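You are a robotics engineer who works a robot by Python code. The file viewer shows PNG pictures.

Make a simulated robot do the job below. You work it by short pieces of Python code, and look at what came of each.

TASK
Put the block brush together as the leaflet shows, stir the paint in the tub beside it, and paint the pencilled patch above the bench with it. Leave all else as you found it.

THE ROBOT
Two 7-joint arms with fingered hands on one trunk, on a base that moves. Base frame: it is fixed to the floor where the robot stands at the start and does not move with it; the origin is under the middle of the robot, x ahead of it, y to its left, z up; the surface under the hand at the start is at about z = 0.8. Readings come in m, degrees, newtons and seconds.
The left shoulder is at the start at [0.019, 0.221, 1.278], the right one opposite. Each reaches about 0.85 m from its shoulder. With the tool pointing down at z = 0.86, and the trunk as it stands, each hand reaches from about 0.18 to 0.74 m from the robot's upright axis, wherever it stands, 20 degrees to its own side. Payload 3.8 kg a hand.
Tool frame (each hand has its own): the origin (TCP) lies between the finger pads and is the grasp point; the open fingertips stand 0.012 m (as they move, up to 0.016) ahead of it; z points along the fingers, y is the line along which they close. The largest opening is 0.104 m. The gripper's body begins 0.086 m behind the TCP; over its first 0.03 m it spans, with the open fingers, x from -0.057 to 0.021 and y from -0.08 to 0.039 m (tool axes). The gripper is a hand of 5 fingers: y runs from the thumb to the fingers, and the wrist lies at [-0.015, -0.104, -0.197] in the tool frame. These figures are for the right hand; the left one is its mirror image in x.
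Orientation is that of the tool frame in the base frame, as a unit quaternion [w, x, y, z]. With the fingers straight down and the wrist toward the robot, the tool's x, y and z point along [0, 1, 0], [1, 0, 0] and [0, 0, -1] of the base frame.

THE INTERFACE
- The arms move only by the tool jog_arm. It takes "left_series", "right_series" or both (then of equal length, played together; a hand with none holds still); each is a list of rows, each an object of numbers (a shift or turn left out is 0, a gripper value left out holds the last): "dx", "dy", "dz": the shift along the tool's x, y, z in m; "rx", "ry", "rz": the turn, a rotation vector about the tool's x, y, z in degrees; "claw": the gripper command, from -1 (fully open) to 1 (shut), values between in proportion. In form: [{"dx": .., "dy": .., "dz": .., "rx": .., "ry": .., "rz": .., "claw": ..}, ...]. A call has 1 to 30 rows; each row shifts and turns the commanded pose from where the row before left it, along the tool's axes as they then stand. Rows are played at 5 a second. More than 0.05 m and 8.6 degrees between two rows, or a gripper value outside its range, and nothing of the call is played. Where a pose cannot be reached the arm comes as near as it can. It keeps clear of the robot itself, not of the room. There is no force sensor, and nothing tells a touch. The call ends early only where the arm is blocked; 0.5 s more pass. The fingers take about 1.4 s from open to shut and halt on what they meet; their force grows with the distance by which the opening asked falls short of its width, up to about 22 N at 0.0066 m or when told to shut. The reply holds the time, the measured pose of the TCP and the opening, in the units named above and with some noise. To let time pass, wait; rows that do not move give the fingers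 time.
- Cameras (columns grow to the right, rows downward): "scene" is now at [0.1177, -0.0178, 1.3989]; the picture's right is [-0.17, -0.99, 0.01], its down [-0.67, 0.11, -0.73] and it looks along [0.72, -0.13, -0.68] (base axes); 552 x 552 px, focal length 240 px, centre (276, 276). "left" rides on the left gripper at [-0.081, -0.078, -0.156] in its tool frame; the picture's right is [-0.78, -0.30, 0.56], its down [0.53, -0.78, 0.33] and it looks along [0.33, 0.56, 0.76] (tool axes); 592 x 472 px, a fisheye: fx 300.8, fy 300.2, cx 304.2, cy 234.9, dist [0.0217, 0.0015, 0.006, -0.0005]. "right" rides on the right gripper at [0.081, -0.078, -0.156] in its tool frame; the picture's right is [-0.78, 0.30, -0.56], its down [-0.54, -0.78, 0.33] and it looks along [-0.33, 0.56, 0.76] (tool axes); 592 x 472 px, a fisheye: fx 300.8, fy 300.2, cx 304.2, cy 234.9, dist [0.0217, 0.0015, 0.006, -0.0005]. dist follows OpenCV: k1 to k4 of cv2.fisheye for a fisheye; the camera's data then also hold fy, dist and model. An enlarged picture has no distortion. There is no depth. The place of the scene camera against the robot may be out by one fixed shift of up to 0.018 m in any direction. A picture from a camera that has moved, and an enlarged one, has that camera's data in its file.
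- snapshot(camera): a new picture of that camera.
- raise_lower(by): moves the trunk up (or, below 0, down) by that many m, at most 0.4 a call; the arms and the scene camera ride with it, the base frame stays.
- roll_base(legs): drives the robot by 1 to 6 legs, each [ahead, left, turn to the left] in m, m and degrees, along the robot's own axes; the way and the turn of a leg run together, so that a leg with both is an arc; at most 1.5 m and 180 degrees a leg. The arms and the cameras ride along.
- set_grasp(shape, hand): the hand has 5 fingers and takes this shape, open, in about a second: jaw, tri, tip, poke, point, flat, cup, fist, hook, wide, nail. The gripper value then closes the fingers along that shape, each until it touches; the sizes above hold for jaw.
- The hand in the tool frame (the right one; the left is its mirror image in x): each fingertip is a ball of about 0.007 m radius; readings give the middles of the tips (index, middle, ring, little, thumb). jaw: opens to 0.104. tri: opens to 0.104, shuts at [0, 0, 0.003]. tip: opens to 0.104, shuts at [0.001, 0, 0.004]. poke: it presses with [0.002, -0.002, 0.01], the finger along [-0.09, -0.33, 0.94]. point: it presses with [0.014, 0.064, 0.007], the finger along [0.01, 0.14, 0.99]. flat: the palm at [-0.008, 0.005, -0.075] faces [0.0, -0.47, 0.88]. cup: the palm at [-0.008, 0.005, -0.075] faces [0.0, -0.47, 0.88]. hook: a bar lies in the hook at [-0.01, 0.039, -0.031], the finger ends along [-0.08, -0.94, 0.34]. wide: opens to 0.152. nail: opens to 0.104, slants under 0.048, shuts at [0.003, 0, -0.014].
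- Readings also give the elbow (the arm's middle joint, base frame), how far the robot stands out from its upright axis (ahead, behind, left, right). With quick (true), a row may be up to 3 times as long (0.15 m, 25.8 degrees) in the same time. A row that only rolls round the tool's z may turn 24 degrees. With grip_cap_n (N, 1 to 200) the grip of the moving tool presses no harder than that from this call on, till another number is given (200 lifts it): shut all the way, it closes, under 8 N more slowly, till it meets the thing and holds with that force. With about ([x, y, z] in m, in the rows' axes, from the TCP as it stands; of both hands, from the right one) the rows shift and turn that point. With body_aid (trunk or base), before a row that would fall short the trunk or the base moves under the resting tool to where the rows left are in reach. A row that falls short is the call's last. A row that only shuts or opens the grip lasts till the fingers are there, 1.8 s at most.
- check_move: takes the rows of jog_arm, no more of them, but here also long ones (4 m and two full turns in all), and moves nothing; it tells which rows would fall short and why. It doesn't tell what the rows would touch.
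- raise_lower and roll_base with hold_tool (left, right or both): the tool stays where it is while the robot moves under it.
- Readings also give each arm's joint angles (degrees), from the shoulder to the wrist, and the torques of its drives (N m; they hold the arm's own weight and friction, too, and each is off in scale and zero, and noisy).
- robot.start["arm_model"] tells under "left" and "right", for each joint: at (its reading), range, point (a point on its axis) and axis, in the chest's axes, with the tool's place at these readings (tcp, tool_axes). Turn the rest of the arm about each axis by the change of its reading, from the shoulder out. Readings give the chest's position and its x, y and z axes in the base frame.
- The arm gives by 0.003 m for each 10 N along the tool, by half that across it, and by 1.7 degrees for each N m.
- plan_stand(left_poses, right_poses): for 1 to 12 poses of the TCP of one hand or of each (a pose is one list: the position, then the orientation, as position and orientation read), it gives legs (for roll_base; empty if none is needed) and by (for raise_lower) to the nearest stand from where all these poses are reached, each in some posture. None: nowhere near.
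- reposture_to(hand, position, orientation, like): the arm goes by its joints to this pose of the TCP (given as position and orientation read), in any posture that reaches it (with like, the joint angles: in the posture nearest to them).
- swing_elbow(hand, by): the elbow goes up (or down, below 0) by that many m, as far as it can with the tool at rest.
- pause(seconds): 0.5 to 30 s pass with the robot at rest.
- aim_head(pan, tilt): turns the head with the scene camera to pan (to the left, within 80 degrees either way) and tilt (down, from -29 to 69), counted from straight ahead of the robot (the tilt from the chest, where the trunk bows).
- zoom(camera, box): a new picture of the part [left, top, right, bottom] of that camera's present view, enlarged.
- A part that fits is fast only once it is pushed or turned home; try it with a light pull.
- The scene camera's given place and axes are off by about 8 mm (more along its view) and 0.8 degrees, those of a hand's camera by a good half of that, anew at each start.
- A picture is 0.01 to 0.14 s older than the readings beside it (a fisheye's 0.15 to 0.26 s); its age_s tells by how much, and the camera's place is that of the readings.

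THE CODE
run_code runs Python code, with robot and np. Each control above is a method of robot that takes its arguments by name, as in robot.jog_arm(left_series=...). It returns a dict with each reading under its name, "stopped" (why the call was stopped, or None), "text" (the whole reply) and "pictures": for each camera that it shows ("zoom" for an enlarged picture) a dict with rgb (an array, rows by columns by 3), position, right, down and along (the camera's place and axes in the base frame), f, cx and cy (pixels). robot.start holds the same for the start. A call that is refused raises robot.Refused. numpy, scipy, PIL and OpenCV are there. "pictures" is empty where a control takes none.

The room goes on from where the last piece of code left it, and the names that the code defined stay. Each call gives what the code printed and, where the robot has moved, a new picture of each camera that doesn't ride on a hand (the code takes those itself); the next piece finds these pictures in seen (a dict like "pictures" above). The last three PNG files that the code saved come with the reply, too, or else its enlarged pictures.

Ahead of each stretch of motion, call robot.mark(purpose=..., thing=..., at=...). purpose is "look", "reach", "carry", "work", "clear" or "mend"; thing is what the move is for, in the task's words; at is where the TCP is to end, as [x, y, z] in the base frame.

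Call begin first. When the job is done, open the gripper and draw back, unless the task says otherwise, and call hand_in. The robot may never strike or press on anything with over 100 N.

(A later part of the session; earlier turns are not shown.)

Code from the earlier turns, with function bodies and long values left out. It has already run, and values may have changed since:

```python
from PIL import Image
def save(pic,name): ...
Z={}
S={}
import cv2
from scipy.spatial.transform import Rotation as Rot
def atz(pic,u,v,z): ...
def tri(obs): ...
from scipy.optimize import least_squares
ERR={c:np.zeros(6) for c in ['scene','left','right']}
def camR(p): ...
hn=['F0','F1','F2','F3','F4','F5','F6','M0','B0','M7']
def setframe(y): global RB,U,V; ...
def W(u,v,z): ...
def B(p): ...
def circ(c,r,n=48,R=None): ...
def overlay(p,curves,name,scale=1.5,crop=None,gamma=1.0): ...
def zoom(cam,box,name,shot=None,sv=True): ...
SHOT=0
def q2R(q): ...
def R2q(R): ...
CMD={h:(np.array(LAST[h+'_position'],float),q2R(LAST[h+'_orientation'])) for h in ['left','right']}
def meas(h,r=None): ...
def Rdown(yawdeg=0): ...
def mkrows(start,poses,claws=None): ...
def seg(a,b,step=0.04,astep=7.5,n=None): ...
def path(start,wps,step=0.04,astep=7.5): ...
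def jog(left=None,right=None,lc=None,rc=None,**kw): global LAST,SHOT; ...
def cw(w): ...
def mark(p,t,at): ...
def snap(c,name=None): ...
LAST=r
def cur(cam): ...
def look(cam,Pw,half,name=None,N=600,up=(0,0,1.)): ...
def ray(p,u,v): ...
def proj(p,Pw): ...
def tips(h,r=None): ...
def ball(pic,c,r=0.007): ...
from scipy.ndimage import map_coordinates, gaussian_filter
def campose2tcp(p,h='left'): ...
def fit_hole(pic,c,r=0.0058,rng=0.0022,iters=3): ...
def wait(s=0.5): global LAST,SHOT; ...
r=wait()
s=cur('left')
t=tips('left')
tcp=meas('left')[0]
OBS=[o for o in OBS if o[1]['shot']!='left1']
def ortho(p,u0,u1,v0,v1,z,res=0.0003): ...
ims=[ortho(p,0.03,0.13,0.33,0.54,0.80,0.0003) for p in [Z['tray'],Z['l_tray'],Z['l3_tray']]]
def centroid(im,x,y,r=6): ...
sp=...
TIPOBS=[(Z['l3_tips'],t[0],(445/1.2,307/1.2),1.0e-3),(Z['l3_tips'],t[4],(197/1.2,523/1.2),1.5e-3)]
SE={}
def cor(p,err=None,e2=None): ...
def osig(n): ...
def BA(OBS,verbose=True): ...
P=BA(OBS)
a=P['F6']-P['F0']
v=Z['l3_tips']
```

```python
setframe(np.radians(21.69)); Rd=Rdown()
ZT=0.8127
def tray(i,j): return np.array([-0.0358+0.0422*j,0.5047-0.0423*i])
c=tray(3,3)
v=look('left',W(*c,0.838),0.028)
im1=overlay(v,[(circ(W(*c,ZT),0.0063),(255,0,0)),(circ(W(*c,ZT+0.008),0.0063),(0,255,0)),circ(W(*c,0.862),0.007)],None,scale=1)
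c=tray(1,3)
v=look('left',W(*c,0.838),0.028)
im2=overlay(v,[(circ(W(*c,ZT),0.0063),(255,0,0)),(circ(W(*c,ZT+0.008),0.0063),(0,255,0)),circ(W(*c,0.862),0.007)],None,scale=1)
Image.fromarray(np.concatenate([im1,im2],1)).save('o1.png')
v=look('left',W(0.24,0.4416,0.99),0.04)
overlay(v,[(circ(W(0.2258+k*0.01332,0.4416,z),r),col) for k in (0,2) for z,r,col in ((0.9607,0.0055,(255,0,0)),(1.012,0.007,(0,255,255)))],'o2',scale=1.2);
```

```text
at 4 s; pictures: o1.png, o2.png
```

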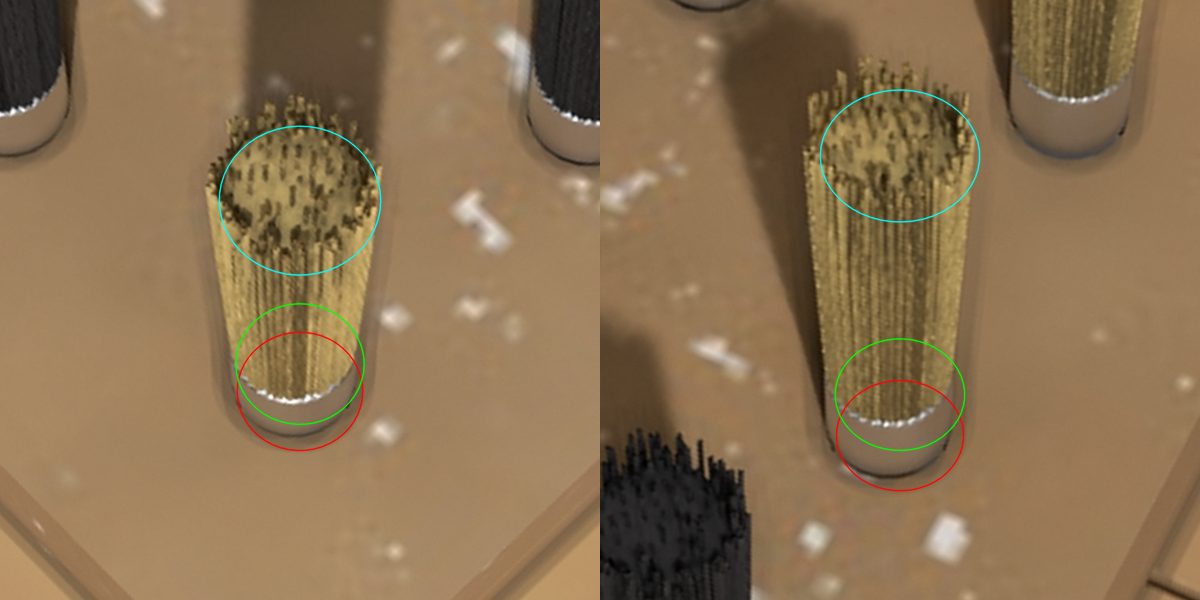

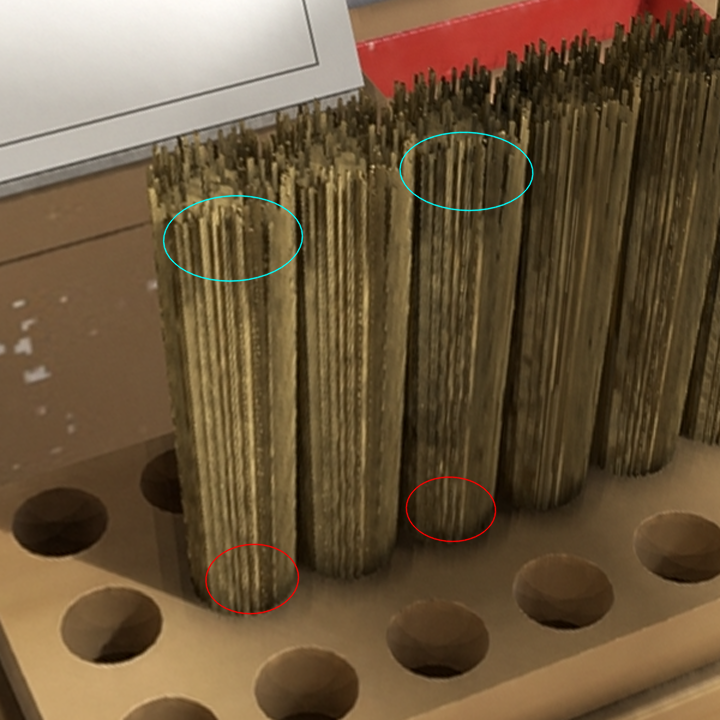

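```python
def tray(i,j): return np.array([0.0896-0.0422*(3-j),0.3787+0.0422*(3-i)])
def sync(h):
    CMD[h]=meas(h)
def settle(h='left'):
    r=wait(); p,R=meas(h)
    print('settled',B(p),'err',B(p-CMD[h][0])*1e3,np.degrees(B(Rot.from_matrix(R@CMD[h][1].T).as_rotvec())).round(2),'w',r[h+'_gripper_width'],'tips',r[h+'_fingertips'][0],r[h+'_fingertips'][4],'q',r[h+'_joint angles'])
sync('left')
c=tray(3,3)
ps=path(CMD['left'],[(W(*c,0.885),Rd,0.04),(W(*c,0.860),Rd,0.015)])
jog(left=ps); settle()
t=tips('left')
v=look('left',W(*c,0.845),0.04)
overlay(v,[(circ(W(*c,ZT),0.0061),(255,0,0)),circ(W(*c,0.8625),0.007),ball(v,t[0]),ball(v,t[4])],'o1',scale=1.2)
v=look('scene',W(*c,0.85),0.05,'o2')
```

```text
left at [0.0902 0.3785 0.8596] err mm [ 0.5621 -0.2254 -0.4   ] deg [0.   0.   0.17] w 0.0304 t 5.0
settled [0.0902 0.3786 0.8598] err [ 0.5991 -0.1325 -0.2   ] [0.   0.   0.17] w 0.0304 tips [-0.0001, 0.0234, 0.0033] [-0.0001, -0.024, 0.0031] q [10.7, 17.5, -48.8, 113.1, -16.9, -93.5, 69.6]
at 6 s; pictures: scene, o1.png, o2.png
```

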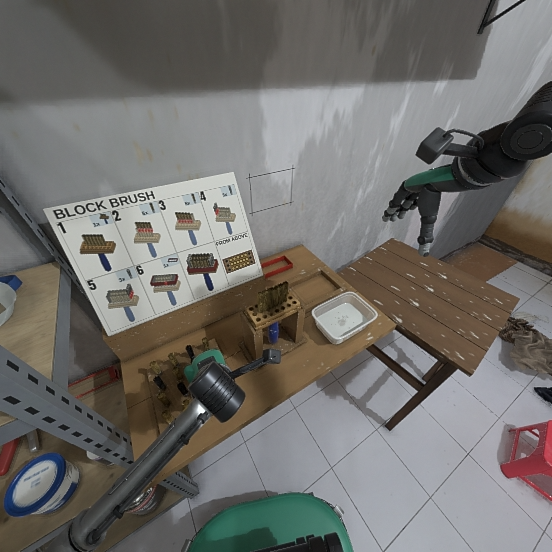

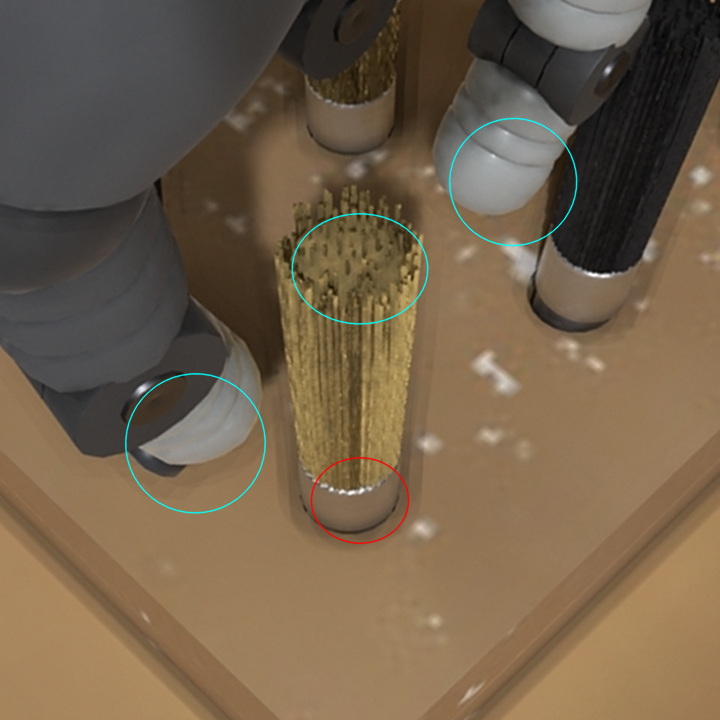

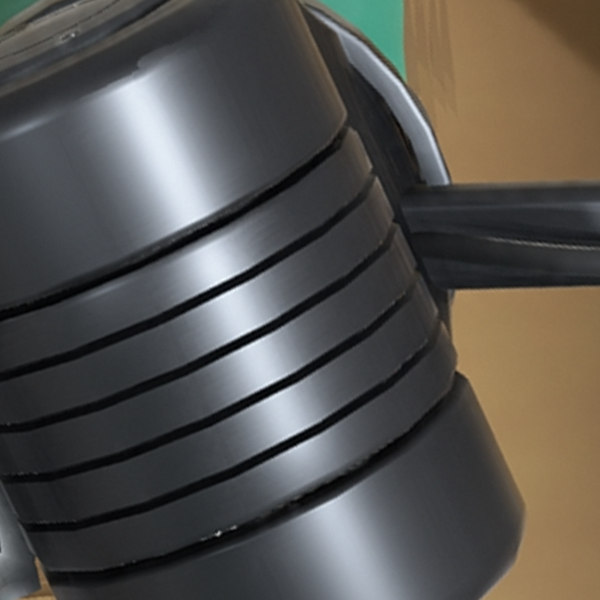

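```python
s=cur('left'); p,R=meas('left'); print(s['shot'],R.T@(s['position']-p)); print(R.T@camR(s))
s3=S['left3']
a=s3['rgb'][220:350,250:380]; b=s['rgb'][220:350,250:380]
Image.fromarray(cv2.resize(np.concatenate([a,b],1),None,fx=4,fy=4,interpolation=cv2.INTER_CUBIC)).save('o1.png')
print(proj(cor(s),t[[0,4]])); print(proj(cor(s3),np.array([o[1] for o in TIPOBS])))
v=look('left',meas('left')[0],0.045); overlay(v,[ball(v,t[0]),ball(v,t[4])],'o2',scale=1.)
print(v['zoomf'])
```

```text
left5 [-0.0796 -0.0778 -0.1563]
[[-0.7768  0.5331  0.3351]
 [-0.294  -0.7777  0.5557]
 [ 0.5568  0.3332  0.7609]]
[[301.9074 258.4365]
 [324.0061 320.4669]]
[[297.1663 259.9673]
 [318.6986 321.7702]]
915.8
at 6 s; pictures: o1.png, o2.png
```

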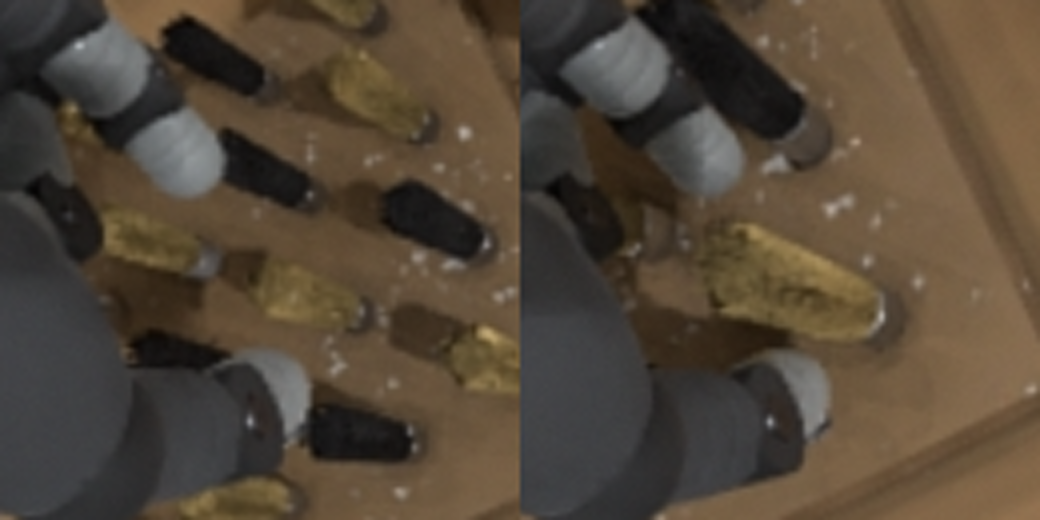

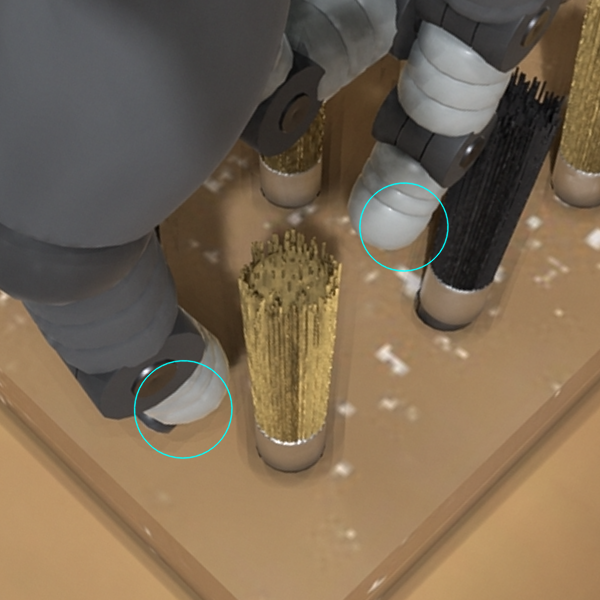

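```python
def speck(pic,Pw,half=0.004,res=0.0001):
    b=B(Pw); im=ortho(pic,b[0]-half*2,b[0]+half*2,b[1]-half*2,b[1]+half*2,b[2],res)
    g=gaussian_filter(im[:,:,2].astype(float),5); n=g.shape[0]; m=int(half/res); c=n//2
    w=g[c-m:c+m,c-m:c+m]; y,x=np.unravel_index(w.argmax(),w.shape)
    x,y=centroid(im,x+c-m,y+c-m,r=18)
    q=W(b[0]-half*2+x*res,b[1]+half*2-y*res,b[2]); return q,proj(cor(pic),q)[0]
v=look('left',W(0.08,0.42,ZT),0.075,'l5_tray',N=800)
for n in ['sA','sB','sC','sD','sE']:
    q,uv=speck(v,P[n]); print(n,B(q-P[n])*1e3,uv)
overlay(v,[P[n][None] for n in P if n[0]=='s'],'o1',scale=1);
```

```text
sA [-1.6926  0.6616  0.    ] [581.6618 326.7139]
sB [-1.7027  0.8598  0.    ] [763.5567 209.1512]
sC [-1.4932  0.3194  0.    ] [348.9664 598.8656]
sD [-1.356  -0.0644  0.    ] [366.5683 665.2505]
numpy/_core/fromnumeric.py:3860: RuntimeWarning: Mean of empty slice.
  return _methods._mean(a, axis=axis, dtype=dtype,
numpy/_core/_methods.py:144: RuntimeWarning: invalid value encountered in scalar divide
  ret = ret.dtype.type(ret / rcount)
Traceback (most recent call last):
  File "code23", line 10, in <module>
    q,uv=speck(v,P[n]); print(n,B(q-P[n])*1e3,uv)
         ~~~~~^^^^^^^^
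  File "code23", line 6, in speck
    x,y=centroid(im,x+c-m,y+c-m,r=18)
        ~~~~~~~~^^^^^^^^^^^^^^^^^^^^^
  File "code19", line 5, in centroid
    xi,yi=int(round(x)),int(round(y)); w=g[yi-r:yi+r+1,xi-r:xi+r+1]; w=np.clip(w-(np.median(w)+w.max())/2,0,None)
                                                                                               ~~~~~^^
ValueError: zero-size array to reduction operation maximum which has no identity
at 6 s; pictures: l5_tray.png
```

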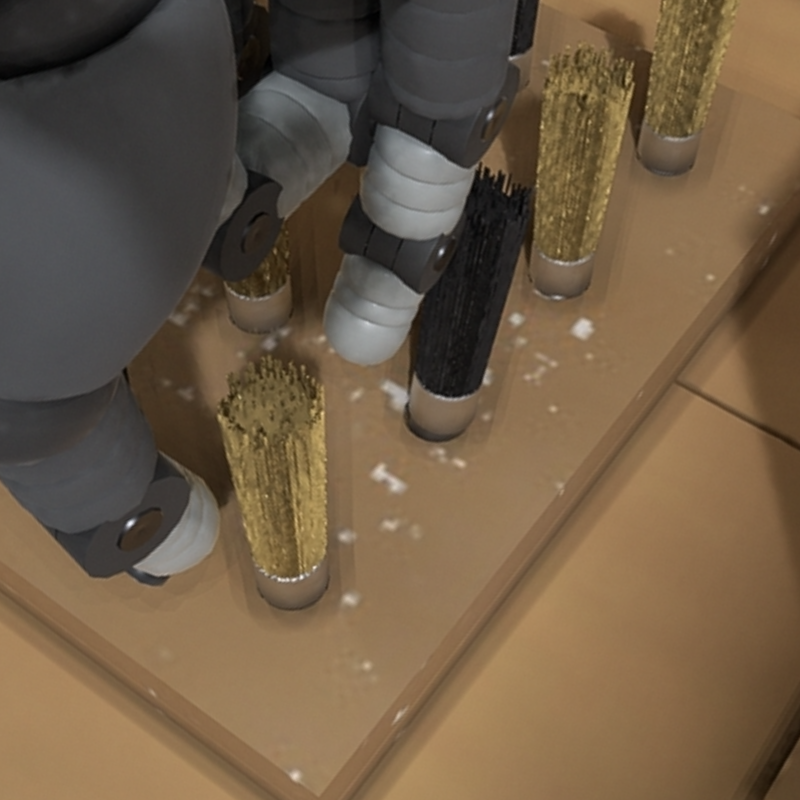

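```python
TCPS={'left0':meas('left',robot.start),'right0':meas('right',robot.start),'left3':(np.array([0.3848,0.0571,0.9706]),q2R([-0.001,0.56,0.829,-0.003])),'left5':meas('left')}
for k,s in [('left0',S['left']),('left3',S['left3']),('left5',S['left5']),('right0',S['right'])]:
    p,R=TCPS[k]; print(k,R.T@(s['position']-p)*1e3,np.degrees(Rot.from_matrix(R.T@camR(s)).as_rotvec()))
v=Z['l5_tray']
for n in ['sA','sB','sC','sD']:
    q,uv=speck(v,P[n]); OBS.append((n,v,*uv))
P=BA(OBS)
print(LAST['text'])
```

```text
left0 [ -81.3774  -78.1774 -157.526 ] [ -38.4113  -38.3409 -143.6971]
left3 [ -83.22    -78.7425 -155.4821] [ -38.7663  -38.4879 -143.5683]
left5 [ -79.6438  -77.8462 -156.3   ] [ -38.6654  -38.5338 -143.7249]
right0 [  81.9212  -77.7212 -156.2745] [-38.6596  38.4811 143.6127]
scene [ -0.1904 -16.8542   5.7414  -1.8907  -3.1769  -0.7026]
left [-1.2813  0.275  -4.6535 -0.2762  1.3702  0.6709]
right [ 1.4143  2.4686  0.4921 -3.4683  1.4539 -0.195 ]
left0 [ 0.0296  0.1409 -0.0641 -0.586   0.0967  0.0796]
left3 [-0.2672 -0.0123  0.0276  0.1787 -0.8398 -0.2363]
left5 [ 0.2673 -0.1364  0.0221  0.3996  0.8987  0.1549]
right0 [ 0.0138  0.0228  0.0028 -0.1314  0.0576 -0.0078]
scene0 [-0.0001 -0.01    0.003  -0.0232 -0.0386 -0.0087]
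rms 0.4619367675519271
sd left [0.8943 0.9119 2.2403 2.2779 2.3019 2.3603] F3 [0.9833 1.1751 2.2641]
time_s: 5.5
left_position: [0.3851, 0.0561, 0.8598]
left_orientation: [0.0, 0.56, 0.828, 0.0]
left_gripper_width: 0.0304
left_shape: tip
left_fingertips: [[-0.0001, 0.0234, 0.0033], [0.009, -0.0045, -0.0482], [0.025, -0.0069, -0.0549], [0.0361, -0.0077, -0.062], [-0.0001, -0.024, 0.0031]]
left_joint angles: [10.7, 17.5, -48.8, 113.1, -16.9, -93.5, 69.6]
left_joint torques: [9.62, -1.64, 3.33, 7.31, -0.69, 0.27, -0.28]
left_elbow: [0.0841, 0.2865, 0.999]
right_position: [0.476, -0.3271, 1.1637]
right_orientation: [-0.001, 0.707, 0.707, 0.0]
right_gripper_width: 0.1037
right_shape: jaw
right_fingertips: [[0.0051, 0.0575, 0.0024], [-0.0109, 0.0592, 0.0044], [-0.0277, 0.0593, 0.0001], [-0.0428, 0.0571, -0.0183], [-0.0003, -0.0591, 0.0017]]
right_joint angles: [-12.0, 113.3, 17.8, 115.6, 88.8, -52.2, 39.8]
right_joint torques: [10.71, 9.4, 8.3, -2.63, -0.39, 0.55, 0.15]
right_elbow: [0.0786, -0.4865, 1.3916]
trunk travel left (down, up): [-0.35, 0.107]
robot x, y, heading: [-0.0022, 0.0004, 0.1]
stands out: [0.551, 0.316, 0.352, 0.563]
chest position: [-0.0213, -0.0012, 1.2802]
chest axes: [[0.9995, 0.0, -0.0312], [0.0, 1.0, 0.0001], [0.0312, -0.0001, 0.9995]]
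head pan, tilt: [-9.6, 40.9]
at 6 s; pictures: none, as the robot has not moved
```

```python
jog(left=[CMD['left']],lc=[1.0],grip_cap_n=8); settle()
c=tray(3,3)
v1=look('left',W(*c,0.838),0.045)
mark('carry','light tuft',W(0.2258,0.4599,1.015))
p0=CMD['left'][0]
ps=path(CMD['left'],[(p0+[0,0,0.024],Rd,0.008),(p0+[0,0,0.09],Rd,0.033)])
jog(left=ps); settle()
v2=look('left',W(*c,0.838+0.09),0.045); Z['held1']=v2
Image.fromarray(np.concatenate([v1['rgb'],v2['rgb']],1)).save('o1.png')
```

```text
left at [0.0902 0.3787 0.8596] err mm [ 0.636  -0.0396 -0.4   ] deg [0.   0.   0.17] w 0.0049 t 7.1
settled [0.0903 0.3788 0.8596] err [ 0.673   0.0533 -0.4   ] [0.   0.   0.17] w 0.0 tips [-0.0017, 0.0029, 0.0041] [0.0002, -0.0075, 0.0032] q [10.7, 17.4, -48.8, 113.0, -16.9, -93.4, 69.6]
left at [0.0901 0.3796 0.9498] err mm [ 0.4671  0.8886 -0.2   ] deg [0.   0.   0.17] w 0.0 t 9.4
settled [0.0904 0.3796 0.9497] err [ 0.7828  0.8706 -0.3   ] [0.   0.   0.17] w 0.0 tips [-0.0021, 0.0042, 0.0041] [0.0009, -0.0043, 0.003] q [16.6, 14.6, -46.2, 122.8, -14.2, -107.7, 62.8]
at 10 s; pictures: scene, o1.png
```

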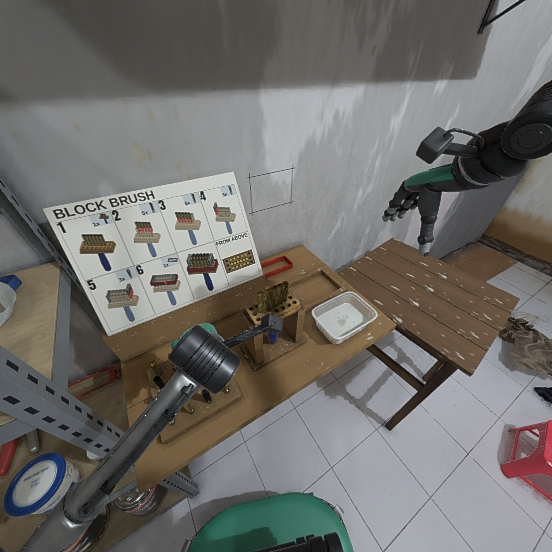

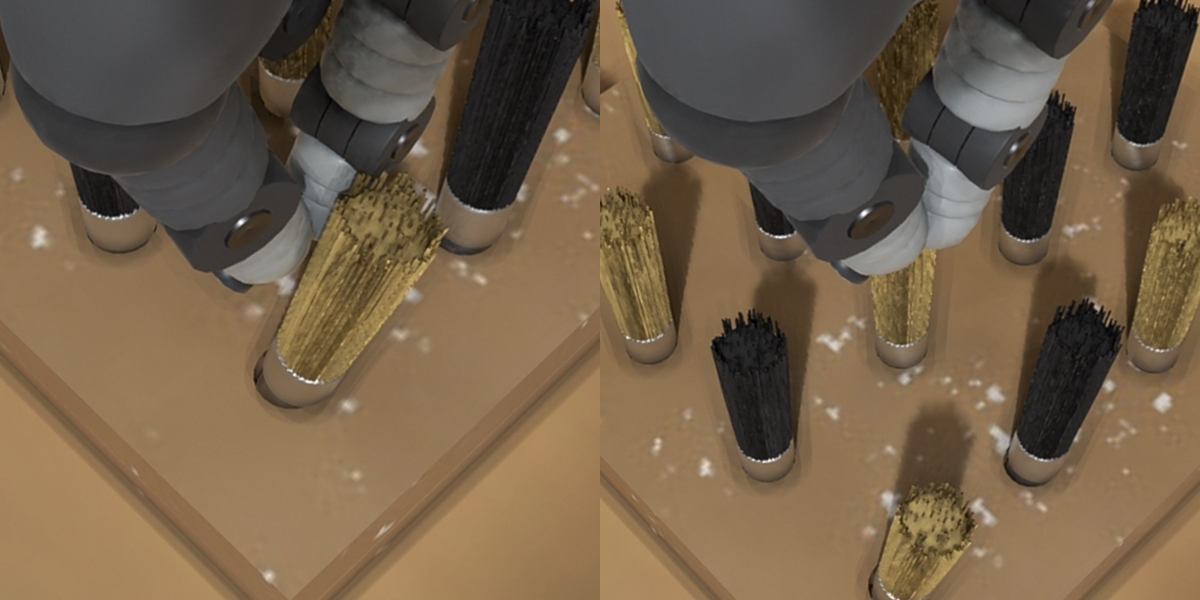

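```python
t0=tips('left',robot.start); tr=tips('right')
ims=[overlay(Z['leaf2'],[ball(Z['leaf2'],x) for x in t0],None,scale=2,crop=(0,250,200,550))]
v=look('scene',tr[1],0.04); Z['s_rfing']=v; ims.append(overlay(v,[ball(v,x) for x in tr],None,scale=1))
Image.fromarray(np.concatenate(ims,1)).save('o1.png')
t=tips('left'); v=look('left',(t[0]+t[4])/2+[0,0,0.005],0.025); Z['l_shut']=v; T_SHUT=t
overlay(v,[ball(v,t[0]),ball(v,t[4])],'o2',scale=1.2)
v=look('left',W(0.09,0.40,0.835),0.05,'o3')
```

```text
at 10 s; pictures: o1.png, o2.png, o3.png
```

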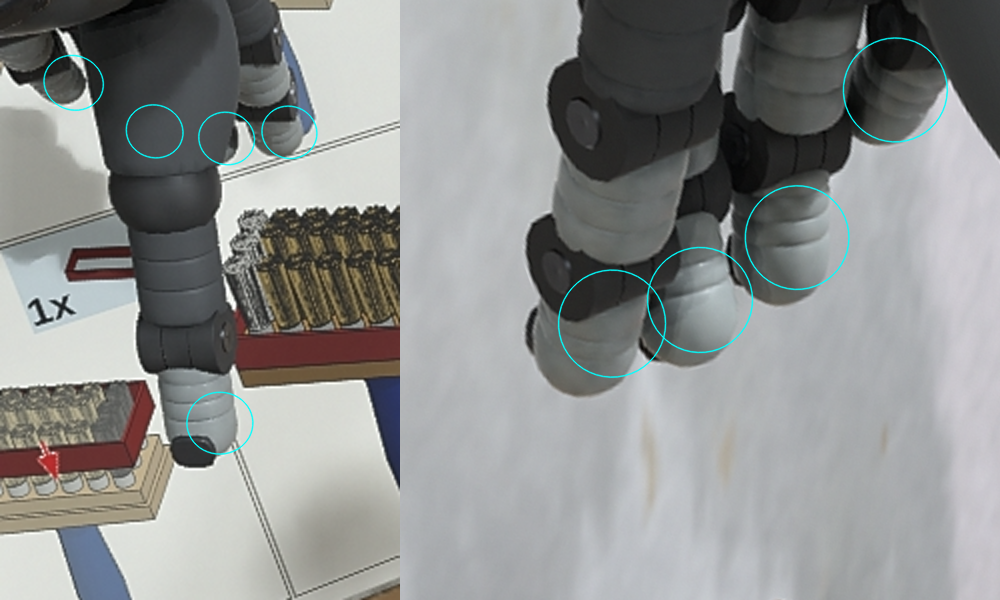

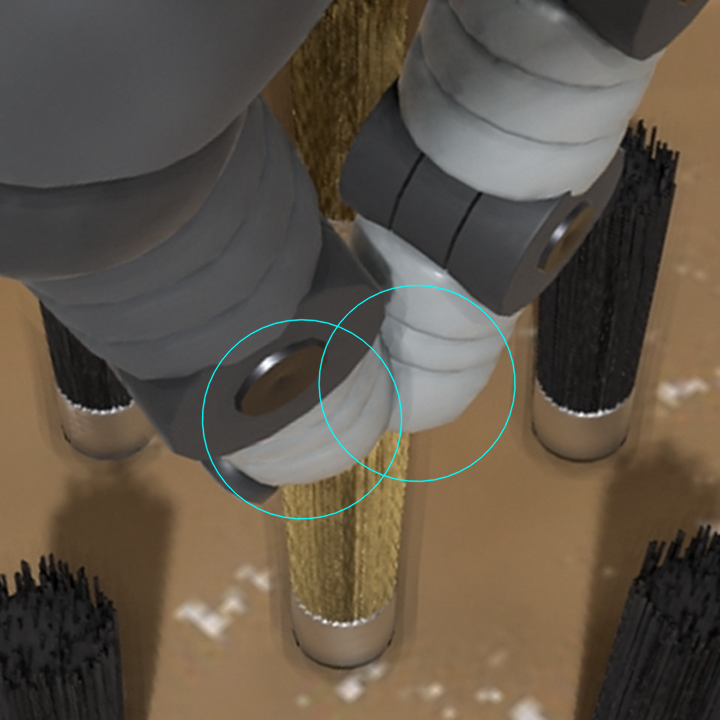

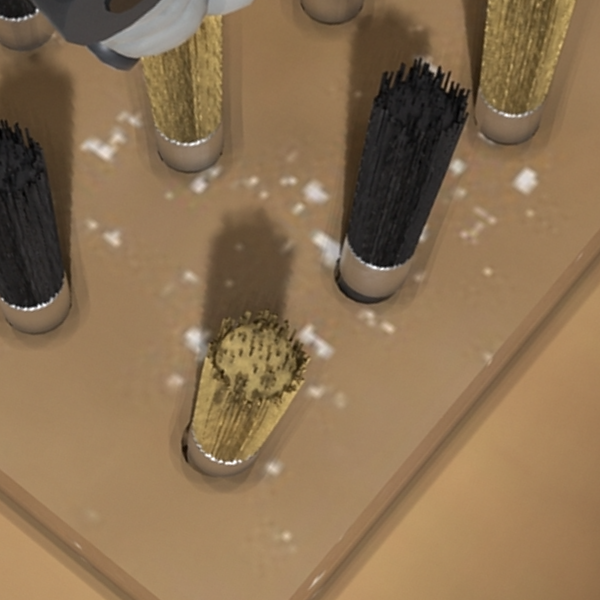

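```python
Z['s_rfing']['shot']='scene0b'
TIPOBS+= [(Z['leaf2'],t0[0],(139,315.5),1.2e-3),(Z['leaf2'],t0[4],(100,462.5),1.5e-3),(Z['leaf2'],t0[3],(32,290),1.5e-3),
 (Z['s_rfing'],tr[0],(187,343),1.3e-3),(Z['s_rfing'],tr[1],(288,318),1.3e-3),(Z['s_rfing'],tr[2],(382,257),1.3e-3)]
TIPOBS+=[(Z['l_shut'],T_SHUT[0],(410/1.2,350/1.2),1.5e-3)]
v=look('left',W(0.08,0.43,ZT),0.085); Z['l9_tray']=v
for n in ['sA','sB','sC','sD']:
    q,uv=speck(v,P[n],0.003); print(n,B(q-P[n])*1e3); OBS.append((n,v,*uv))
v=look('left',P['F3']+[0,0,0.0],0.07); Z['l9_blk']=v
for n in hn:
    c,rr,inl,uv=fit_hole(v,P[n]); print(n,B(c-P[n])*1e3,round(inl,2))
    if inl>0.7: OBS.append((n,v,*uv))
import inspect
def BA(OBS,verbose=True,shotsig=(.0008,.001)):
    names=sorted({o[0] for o in OBS}); names=[n for n in names if len({o[1]['shot'] for o in OBS if o[0]==n})>1]
    O=[o for o in OBS if o[0] in names]; cams=['scene','left','right']; shots=sorted({o[1]['shot'] for o in O}); ns=len(shots)
    x0=np.concatenate([ERR[c] for c in cams]+[SE.get(s,np.zeros(6)) for s in shots]+[tri([(cor(o[1]),o[2],o[3]) for o in O if o[0]==n])[0] for n in names])
    pri=np.array([.011,.011,.013,.009,.009,.009]+[.003,.003,.006,.005,.005,.005]*2+([shotsig[0]]*3+[shotsig[1]]*3)*ns); K=len(pri)
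    groups={}
    for o in O: groups.setdefault(id(o[1]),[]).append(o)
    G=[]
    for g in groups.values():
        p=g[0][1]; R=camR(p); d=np.array([R.T@ray(p,o[2],o[3])[1] for o in g])
        G.append((p,R,cams.index(p['cam']),shots.index(p['shot']),d,[names.index(o[0]) for o in g],np.array([osig(o[0]) for o in g])))
    TT=[(p,camR(p),cams.index(p['cam']),camR(p).T@ray(p,*uv)[1],Pw,sg) for p,Pw,uv,sg in TIPOBS]
    def res(p,R,e,d,Pw):
        c=(Pw-p['position']-R@e[:3])@(R@Rot.from_rotvec(e[3:]).as_matrix()); return np.cross(c,d)
    def f(x):
        r=[x[:K]/pri]; Pp=x[K:].reshape(-1,3)
        for p,R,k,j,d,idx,sg in G:
            r.append((res(p,R,x[6*k:6*k+6]+x[18+6*j:24+6*j],d,Pp[idx])/sg[:,None]).ravel())
        for p,R,k,d,Pw,sg in TT: r.append(res(p,R,x[6*k:6*k+6],d,Pw)/sg)
        for grp in [[n for n in names if n in hn or n[0]=='B' and len(n)==2],[n for n in names if n[0]=='s']]:
            z=Pp[[names.index(n) for n in grp],2]; r.append((z-z.mean())/0.0002)
        return np.concatenate(r)
    s=least_squares(f,x0,loss='soft_l1',f_scale=2,x_scale=0.001)
    for k,c in enumerate(cams): ERR[c]=s.x[6*k:6*k+6]
    for j,c in enumerate(shots): SE[c]=s.x[18+6*j:24+6*j]
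    if verbose:
        for c in cams: print(c,ERR[c]*1e3)
        for c in shots: print(c,SE[c]*1e3)
        print('rms',np.sqrt(np.mean(s.fun[K:]**2)))
        print('tipres',[round(float(np.linalg.norm(res(p,R,s.x[6*k:6*k+6],d,Pw)))*1e3,1) for p,R,k,d,Pw,sg in TT])
        C=np.linalg.inv(s.jac.T@s.jac); print('sd left',np.sqrt(np.diag(C))[6:12]*1e3,'F3',np.sqrt(np.diag(C))[K+3*names.index('F3'):][:3]*1e3)
    return dict(zip(names,s.x[K:].reshape(-1,3)))
P=BA(OBS)
for n in ['F0','F6','B0','M7','sA','sC','T33','T13','T00','T30']: print(n,B(P[n]))
```

```text
sA [ 0.8621 -0.5208  0.    ]
sB [ 0.8347 -0.723   0.    ]
sC [ 0.7735 -0.3918  0.    ]
sD [ 0.9349 -0.5731  0.    ]
F0 [ 0.5043 -0.2823  0.    ] 0.98
F1 [ 0.4398 -0.3146  0.    ] 0.98
F2 [ 0.3961 -0.3044  0.    ] 0.92
F3 [ 0.3465 -0.1729  0.    ] 0.94
F4 [ 0.2205 -0.2747  0.    ] 0.98
F5 [ 0.2238 -0.3501  0.    ] 1.0
F6 [ 0.1653 -0.4297  0.    ] 0.98
M0 [ 0.4667 -0.3493  0.    ] 1.0
B0 [ 0.4501 -0.3744  0.    ] 1.0
M7 [ 0.0928 -0.4689  0.    ] 0.92
scene [  2.0957 -16.7752   5.2718  -0.0335  -2.0265  -3.3752]
left [-0.7427  0.2251 -7.4906  0.966   1.91   -2.106 ]
right [ 2.8012  3.1683 -1.2611 -2.1972  2.8764 -1.5857]
left0 [ 0.5366  0.2539  0.0721 -0.3331  0.0108 -0.2393]
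left3 [-0.3022 -0.0089  0.0617 -0.2084  0.176  -0.3118]
left5 [ 0.7182 -0.4452 -0.0519  0.2719  0.4343  0.2629]
left9 [-0.4449  0.1301 -0.1518  0.327  -0.3914  0.1681]
right0 [ 0.1817  0.2008 -0.0223 -0.0859  0.1107 -0.0627]
scene0 [-0.6184 -0.1573 -0.0138  0.0765 -0.6104  0.1714]
rms 0.4527999457337372
tipres [0.8, 1.9, 0.6, 1.5, 0.8, 1.2, 0.6, 0.4, 1.6]
sd left [0.8101 0.7422 1.6399 2.2782 2.2353 2.2096] F3 [1.1367 0.8714 1.8468]
F0 [0.2098 0.4212 0.9649]
F6 [0.309  0.4213 0.9648]
B0 [0.2097 0.4573 0.9649]
M7 [0.3089 0.4393 0.9648]
sA [0.1022 0.4515 0.8177]
sC [0.102  0.3783 0.8177]
T33 [0.0923 0.3751 0.8692]
T13 [0.0921 0.4602 0.864 ]
T00 [-0.0338  0.5012  0.866 ]
T30 [-0.0333  0.3745  0.8689]
at 10 s; pictures: 083_zoom.png, 084_zoom.png
```

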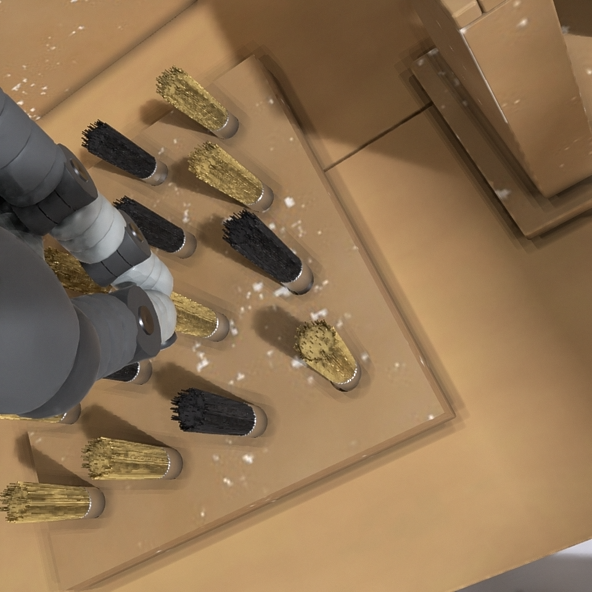

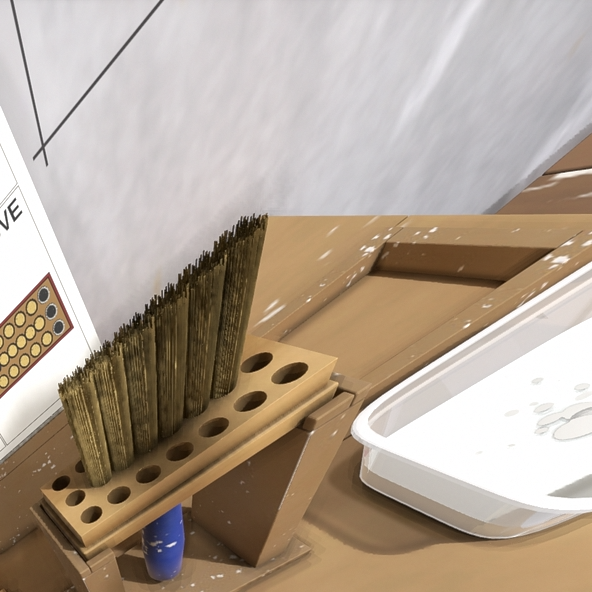

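```python
ZT=B(P['sA'])[2]; ZB=B(P['F0'])[2]
def axis_z(pic,uv,c):
    o,d=ray(cor(pic),*uv); c=W(*c,0); s=np.dot(c[:2]-o[:2],d[:2])/np.dot(d[:2],d[:2]); return (o+s*d)[2], np.linalg.norm((o+s*d)[:2]-c[:2])
def base_from_front(pic,uv,r=0.0061,z=None):
    q=atz(cor(pic),*uv,ZT if z is None else z); d=q-cor(pic)['position']; d[2]=0; d/=np.linalg.norm(d); return B(q+r*d)[:2],d
v=Z['l5_tray']
for nm,base,ftop,top in [('T13',(559,299),(561,263),(590,82)),('T33',(293,609),(291,578),(271,400)),('T03',(667,176),(669,138),None),('T22',(261,333),(259,296),None)]:
    c,d=base_from_front(v,base); print(nm,c,'ferrule top',axis_z(v,ftop,c-B(d)[:2]*0.0058)[0]-ZT, 'top',None if top is None else axis_z(v,top,c)[0]-ZT)
v=Z['l3_tray']
for nm,base in [('T33',(352,754)),('T23',(481,617)),('T13',(599,492)),('T03',(706,379)),('T32',(213,630)),('T22',(343,503)),('T12',(461,388)),('T02',(570,283)),('T31',(85,515)),('T11',(336,291))]:
    print(nm,base_from_front(v,base)[0])
v=look('left',W(0.245,0.4393,0.995),0.04)
overlay(v,[(circ(W(0.2262+k*0.01325,0.4393,z),r),col) for k in (0,2) for z,r,col in ((ZB,0.0055,(255,0,0)),(ZB+0.055,0.007,(0,255,255)))],'o2',scale=1.);
```

```text
T13 [0.0921 0.4603] ferrule top 0.010072760812736892 top 0.049477379261950505
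T33 [0.0913 0.3756] ferrule top 0.010048008438388156 top 0.050717994062273175
T03 [0.0925 0.5026] ferrule top 0.010174851405759133 top None
T22 [0.0491 0.4177] ferrule top 0.010489107128957897 top None
T33 [0.0915 0.3755]
T23 [0.0922 0.4182]
T13 [0.0927 0.4607]
T03 [0.0931 0.5027]
T32 [0.0491 0.3745]
T22 [0.0494 0.4175]
T12 [0.0496 0.46  ]
T02 [0.0499 0.5024]
T31 [0.0068 0.3739]
T11 [0.007  0.4599]
at 10 s; pictures: o2.png
```

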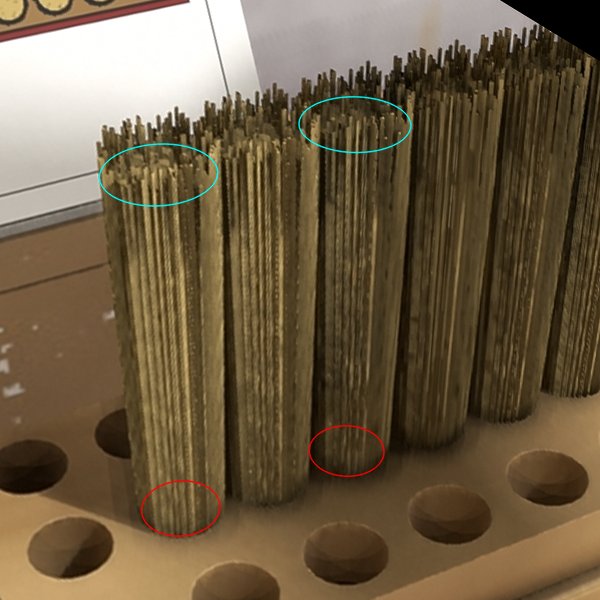

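```python
def tray(i,j): return np.array([0.0915+0.0005*(3-i)-0.0426*(3-j),0.3755+0.0424*(3-i)-0.0005*(3-j)])
R90=Rdown(-90)
c=tray(1,3)
mark('mend','light tuft',W(*c,0.866))
ps=path(CMD['left'],[(W(*c,0.895),R90)],astep=8.2)
r=robot.check_move(left_series=mkrows(CMD['left'],ps)); print(r['text'])
jog(left=ps,lc=[cw(0.024)]*len(ps)); settle()
t=tips('left'); TCPS['left%d'%SHOT]=meas('left')
v1=look('left',W(*c,0.87),0.05); Z['l_r90']=v1
v2=look('scene',W(*c,0.87),0.05); Z['s_r90']=v2; T_R90=t
f=lambda v:[(circ(W(*c,ZT),0.0061),(255,0,0)),circ(W(*c,ZT+0.05),0.007),ball(v,t[0]),ball(v,t[4])]
Image.fromarray(np.concatenate([overlay(v,f(v),None,scale=1) for v in (v1,v2)],1)).save('o1.png')
```

```text
every row is in reach
left fingertips at the last pose, as now bent (base frame): [[0.463, 0.079, 0.892], [0.47, 0.09, 0.954], [0.484, 0.098, 0.96], [0.495, 0.103, 0.966], [0.462, 0.089, 0.893]]
left at [0.0944 0.443  0.9064] err mm [  1.9005 -17.3251  11.4   ] deg [ 0.16  0.2  17.83] w 0.024 t 12.5
STOPPED stopped in row 11 (left hand): the arm was blocked; the commanded pose is now the measured one time_s: 12.5
left_position: [0.4465, 0.076, 0.9064]
left_orientation: [-0.002, 0.941, 0.338, 0.001]
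left_gripper_width: 0.024
left_shape: tip
left_fingertips: [[-0.0005, 0.0184, 0.0037], [0.0088, -0.0034, -0.0469], [0.0251, -0.0073, -0.0552], [0.0356, -0.0081, -0.0627], [0.0001, -0.0191, 0.0035]]
left_joint angles: [27.2, 36.7, -41.6, 107.7, 48.4, -63.9, -6.7]
left_joint torques: [13.24, 2.93, 7.38, 5.66, 0.1, 0.76, -0.3]
left_elbow: [0.1439, 0.3795, 1.0653]
right_position: [0.4756, -0.3273, 1.1637]
right_orientation: [0.0, 0.707, 0.707, 0.0]
right_gripper_width: 0.1037
right_shape: jaw
right_fingertips: [[0.0051, 0.0575, 0.0024], [-0.0109, 0.0592, 0.0044], [-0.0277, 0.0593, 0.0001], [-0.0428, 0.0571, -0.0183], [-0.0003, -0.0591, 0.0017]]
right_joint angles: [-11.8, 113.3, 17.9, 115.6, 89.0, -52.4, 39.7]
right_joint torques: [10.89, 9.11, 8.25, -2.73, -0.35, 0.49, 0.14]
right_elbow: [0.0794, -0.4844, 1.3892]
left joints allow a turn about the tool's z of: [170.0, -120.0]
trunk travel left (down, up): [-0.349, 0.107]
robot x, y, heading: [-0.0022, 0.0004, 0.1]
stands out: [0.551, 0.316, 0.458, 0.563]
chest position: [-0.0215, -0.0007, 1.2789]
chest axes: [[0.9995, 0.0, -0.0318], [0.0, 1.0, 0.0003], [0.0318, -0.0003, 0.9995]]
head pan, tilt: [-9.6, 40.9]
stopped in row 11 (left hand): the arm was blocked; the commanded pose is now the measured one
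settled [0.0943 0.4431 0.9064] err [  1.8446 -17.1952  11.4   ] [ 0.18  0.32 17.72] w 0.024 tips [-0.0005, 0.0184, 0.0037] [0.0001, -0.0191, 0.0035] q [27.2, 36.7, -41.6, 107.7, 48.3, -64.0, -6.7]
at 13 s; pictures: scene, o1.png
```

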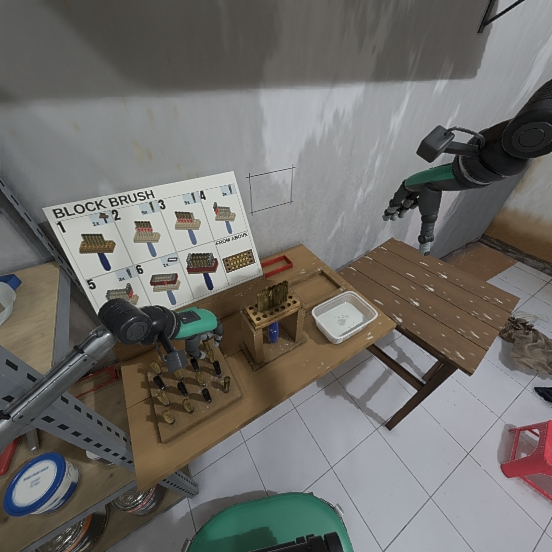

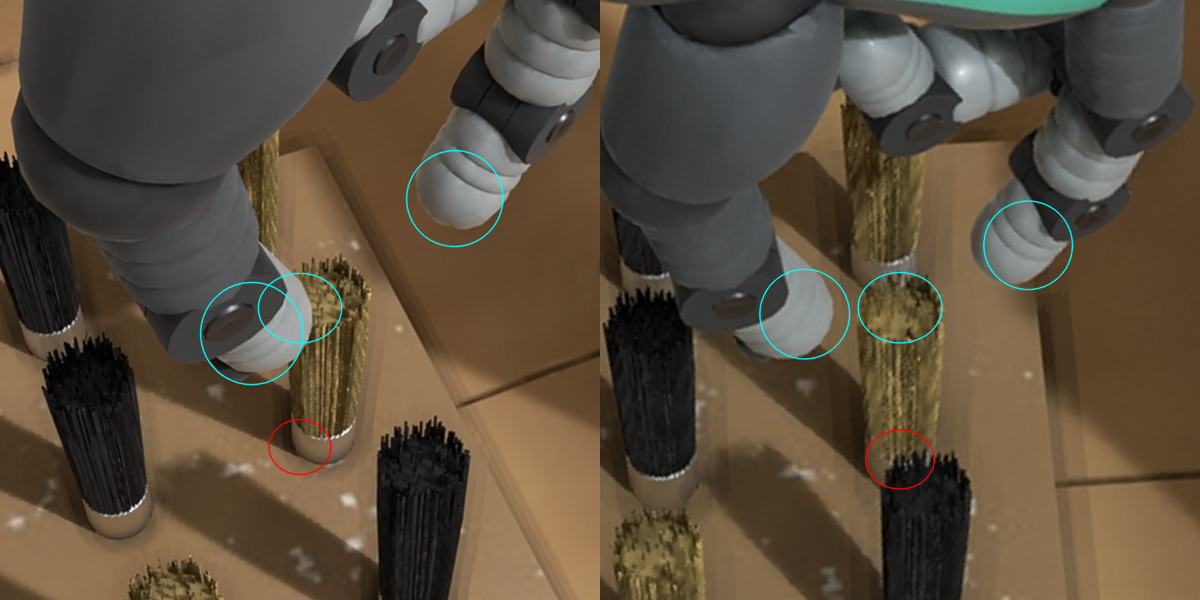

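```python
sync('left')
s=cur('scene'); s0=S['scene']
Image.fromarray(cv2.resize(np.concatenate([S_[ 'rgb'][150:552,0:250] for S_ in (s0,s)],1),None,fx=2,fy=2)).save('o1.png')
vl=look('left',W(0.085,0.44,ZT),0.095,N=900); vs=look('scene',W(0.085,0.44,ZT),0.1,N=900); Z['l_r90t']=vl; Z['s_r90t']=vs
ims=[ortho(p,0.03,0.13,0.33,0.54,ZT,0.0003) for p in [vl,vs]]
for im in ims:
    for n in sp:
        b=B(P[n]); cv2.circle(im,(int((b[0]-0.03)/0.0003),int((0.54-b[1])/0.0003)),3,(0,255,255),1)
Image.fromarray(np.concatenate(ims,1)).save('o2.png')
snap('left','o3');
```

```text
at 13 s; pictures: o1.png, o2.png, o3.png
```

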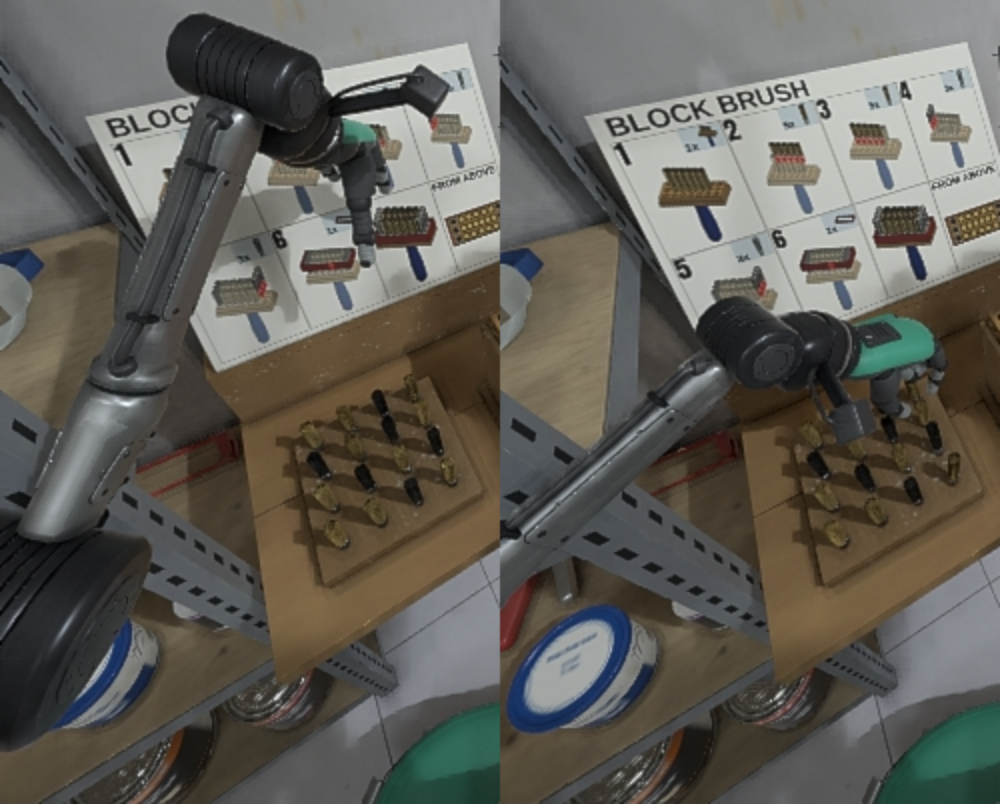

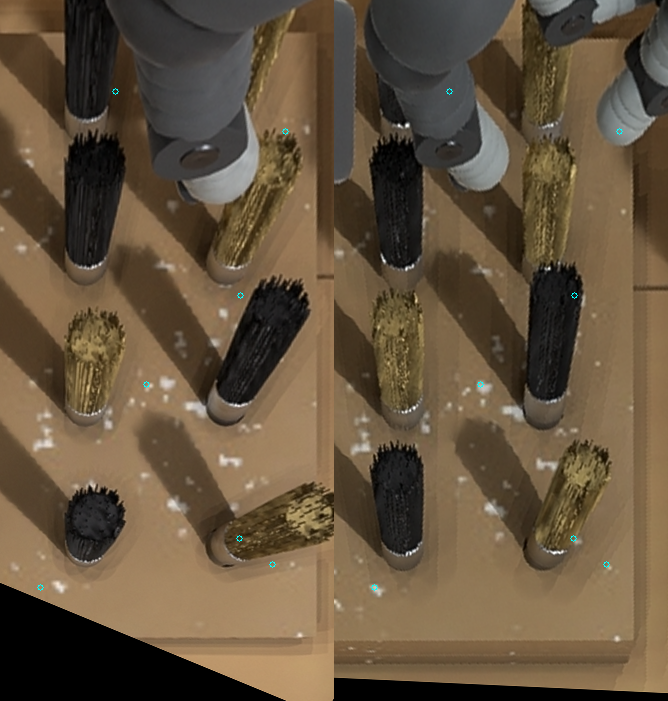

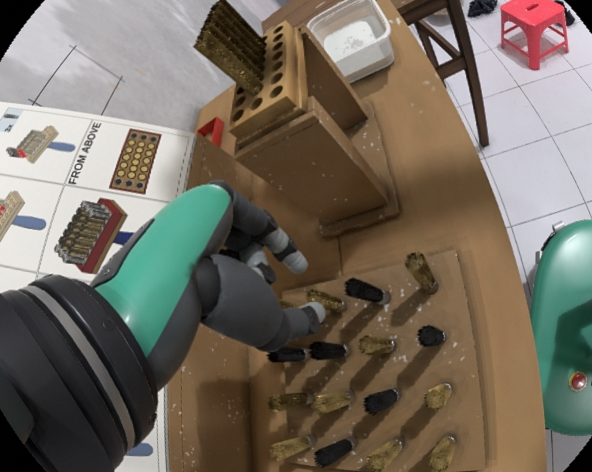

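```python
ZT0=ZT
for im_,p,l in [(ortho(vl,0.03,0.13,0.33,0.54,ZT),vl,{'sD':(292,563),'sE':(167,384),'sG':(59,586),'sH':(300,634)}),(ortho(vs,0.03,0.13,0.33,0.54,ZT),vs,{'sD':(276,567),'sE':(151,387),'sG':(42,590),'sH':(283,638)})]:
    for n,xy in l.items():
        x,y=centroid(im_,*xy); OBS.append((n,p,*proj(cor(p),W(0.03+x*0.0003,0.54-y*0.0003,ZT))[0]))
v=look('scene',P['F3'],0.07); Z['s_blk2']=v
for n in hn:
    c,rr,inl,uv=fit_hole(v,P[n]); print(n,(B(c-P[n])*1e3).round(1),round(inl,2),end='; ')
    if inl>0.7: OBS.append((n,v,*uv))
v=look('left',P['F3'],0.07); Z['l_blk2']=v
for n in hn:
    c,rr,inl,uv=fit_hole(v,P[n]+W(0.005,0,0),rng=0.003,iters=5); print(n,(B(c-P[n])*1e3).round(1),round(inl,2),end='; ')
    if inl>0.75: OBS.append((n,v,*uv))
t=T_R90
TIPOBS+=[(Z['l_r90'],t[0],(458,188),1.3e-3),(Z['l_r90'],t[4],(258,326),1.8e-3),(Z['s_r90'],t[0],(412,244),1.2e-3),(Z['s_r90'],t[4],(187,315),1.5e-3)]
print();P=BA(OBS)
for n in ['F0','F6','B0','M7','sA','sC','T33','T13','T00','T30']: print(n,B(P[n]))
ZT=B(P['sA'])[2]; ZB=B(P['F0'])[2]
f=lambda v:[ball(v,t[0]),ball(v,t[4])]
Image.fromarray(np.concatenate([overlay(v,f(v),None,scale=1) for v in (Z['l_r90'],Z['s_r90'])],1)).save('o1.png')
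```

```text
F0 [ 0.8 -0.8  0. ] 1.0; F1 [ 0.7 -0.8  0. ] 1.0; F2 [ 0.8 -0.7  0. ] 0.96; F3 [ 0.7 -0.7  0. ] 0.9; F4 [ 0.8 -0.8  0. ] 0.92; F5 [ 0.8 -0.8  0. ] 1.0; F6 [ 0.8 -0.8  0. ] 1.0; M0 [ 0.7 -0.8  0. ] 1.0; B0 [ 0.7 -0.9  0. ] 1.0; M7 [ 0.8 -0.8  0. ] 1.0; F0 [6.8 0.3 0. ] 1.0; F1 [6.9 0.2 0. ] 0.94; F2 [6.9 0.3 0. ] 0.94; F3 [7.2 0.3 0. ] 0.83; F4 [7.5 0.3 0. ] 0.85; F5 [7.5 0.2 0. ] 0.88; F6 [7.6 0.2 0. ] 0.81; M0 [6.9 0.4 0. ] 0.98; B0 [7.  0.7 0. ] 0.98; M7 [7.8 0.2 0. ] 0.46; 
scene [  3.682  -16.2741   6.3883   1.7912  -3.1097  -5.1016]
left [ -0.1531   0.4384 -10.759    1.3195   2.2649  -4.9352]
right [ 3.1414  4.1795 -2.6664 -0.7026  3.4299 -3.2212]
left0 [ 1.6412  0.5467  0.4106 -0.2623  0.1195 -0.2351]
left11 [ 0.1545  1.0781 -0.369  -0.7436  0.1612 -0.48  ]
left3 [-0.2794 -0.0825  0.2529 -0.0713  0.2036 -0.0799]
left5 [ 0.3726 -1.0075 -0.4047  0.5502  0.3209  0.2927]
left9 [-0.4722 -0.0401 -0.1031  0.4191 -0.4226  0.2563]
right0 [ 0.1994  0.2468 -0.0463 -0.028   0.13   -0.1229]
scene0 [ 0.0209 -0.2681 -0.0855  0.1593  0.0748  0.0335]
scene11 [ 0.0362 -0.2714  0.0139  0.1677 -0.0583  0.1251]
rms 0.4300321085536314
tipres [1.6, 2.7, 1.1, 0.3, 1.5, 1.0, 0.7, 0.2, 0.9, 0.8, 0.3, 0.9, 1.1]
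sd left [0.6794 0.6084 1.0999 1.841  1.9867 1.8454] F3 [0.8509 0.5737 1.3086]
F0 [0.2111 0.4184 0.9685]
F6 [0.3094 0.4187 0.9685]
B0 [0.2109 0.4542 0.9685]
M7 [0.3094 0.4366 0.9685]
sA [0.1046 0.4483 0.8226]
sC [0.1046 0.3758 0.8226]
T33 [0.0949 0.3725 0.8736]
T13 [0.0945 0.4568 0.8685]
T00 [-0.0303  0.4973  0.8704]
T30 [-0.0296  0.3718  0.8731]
at 13 s; pictures: o1.png
```

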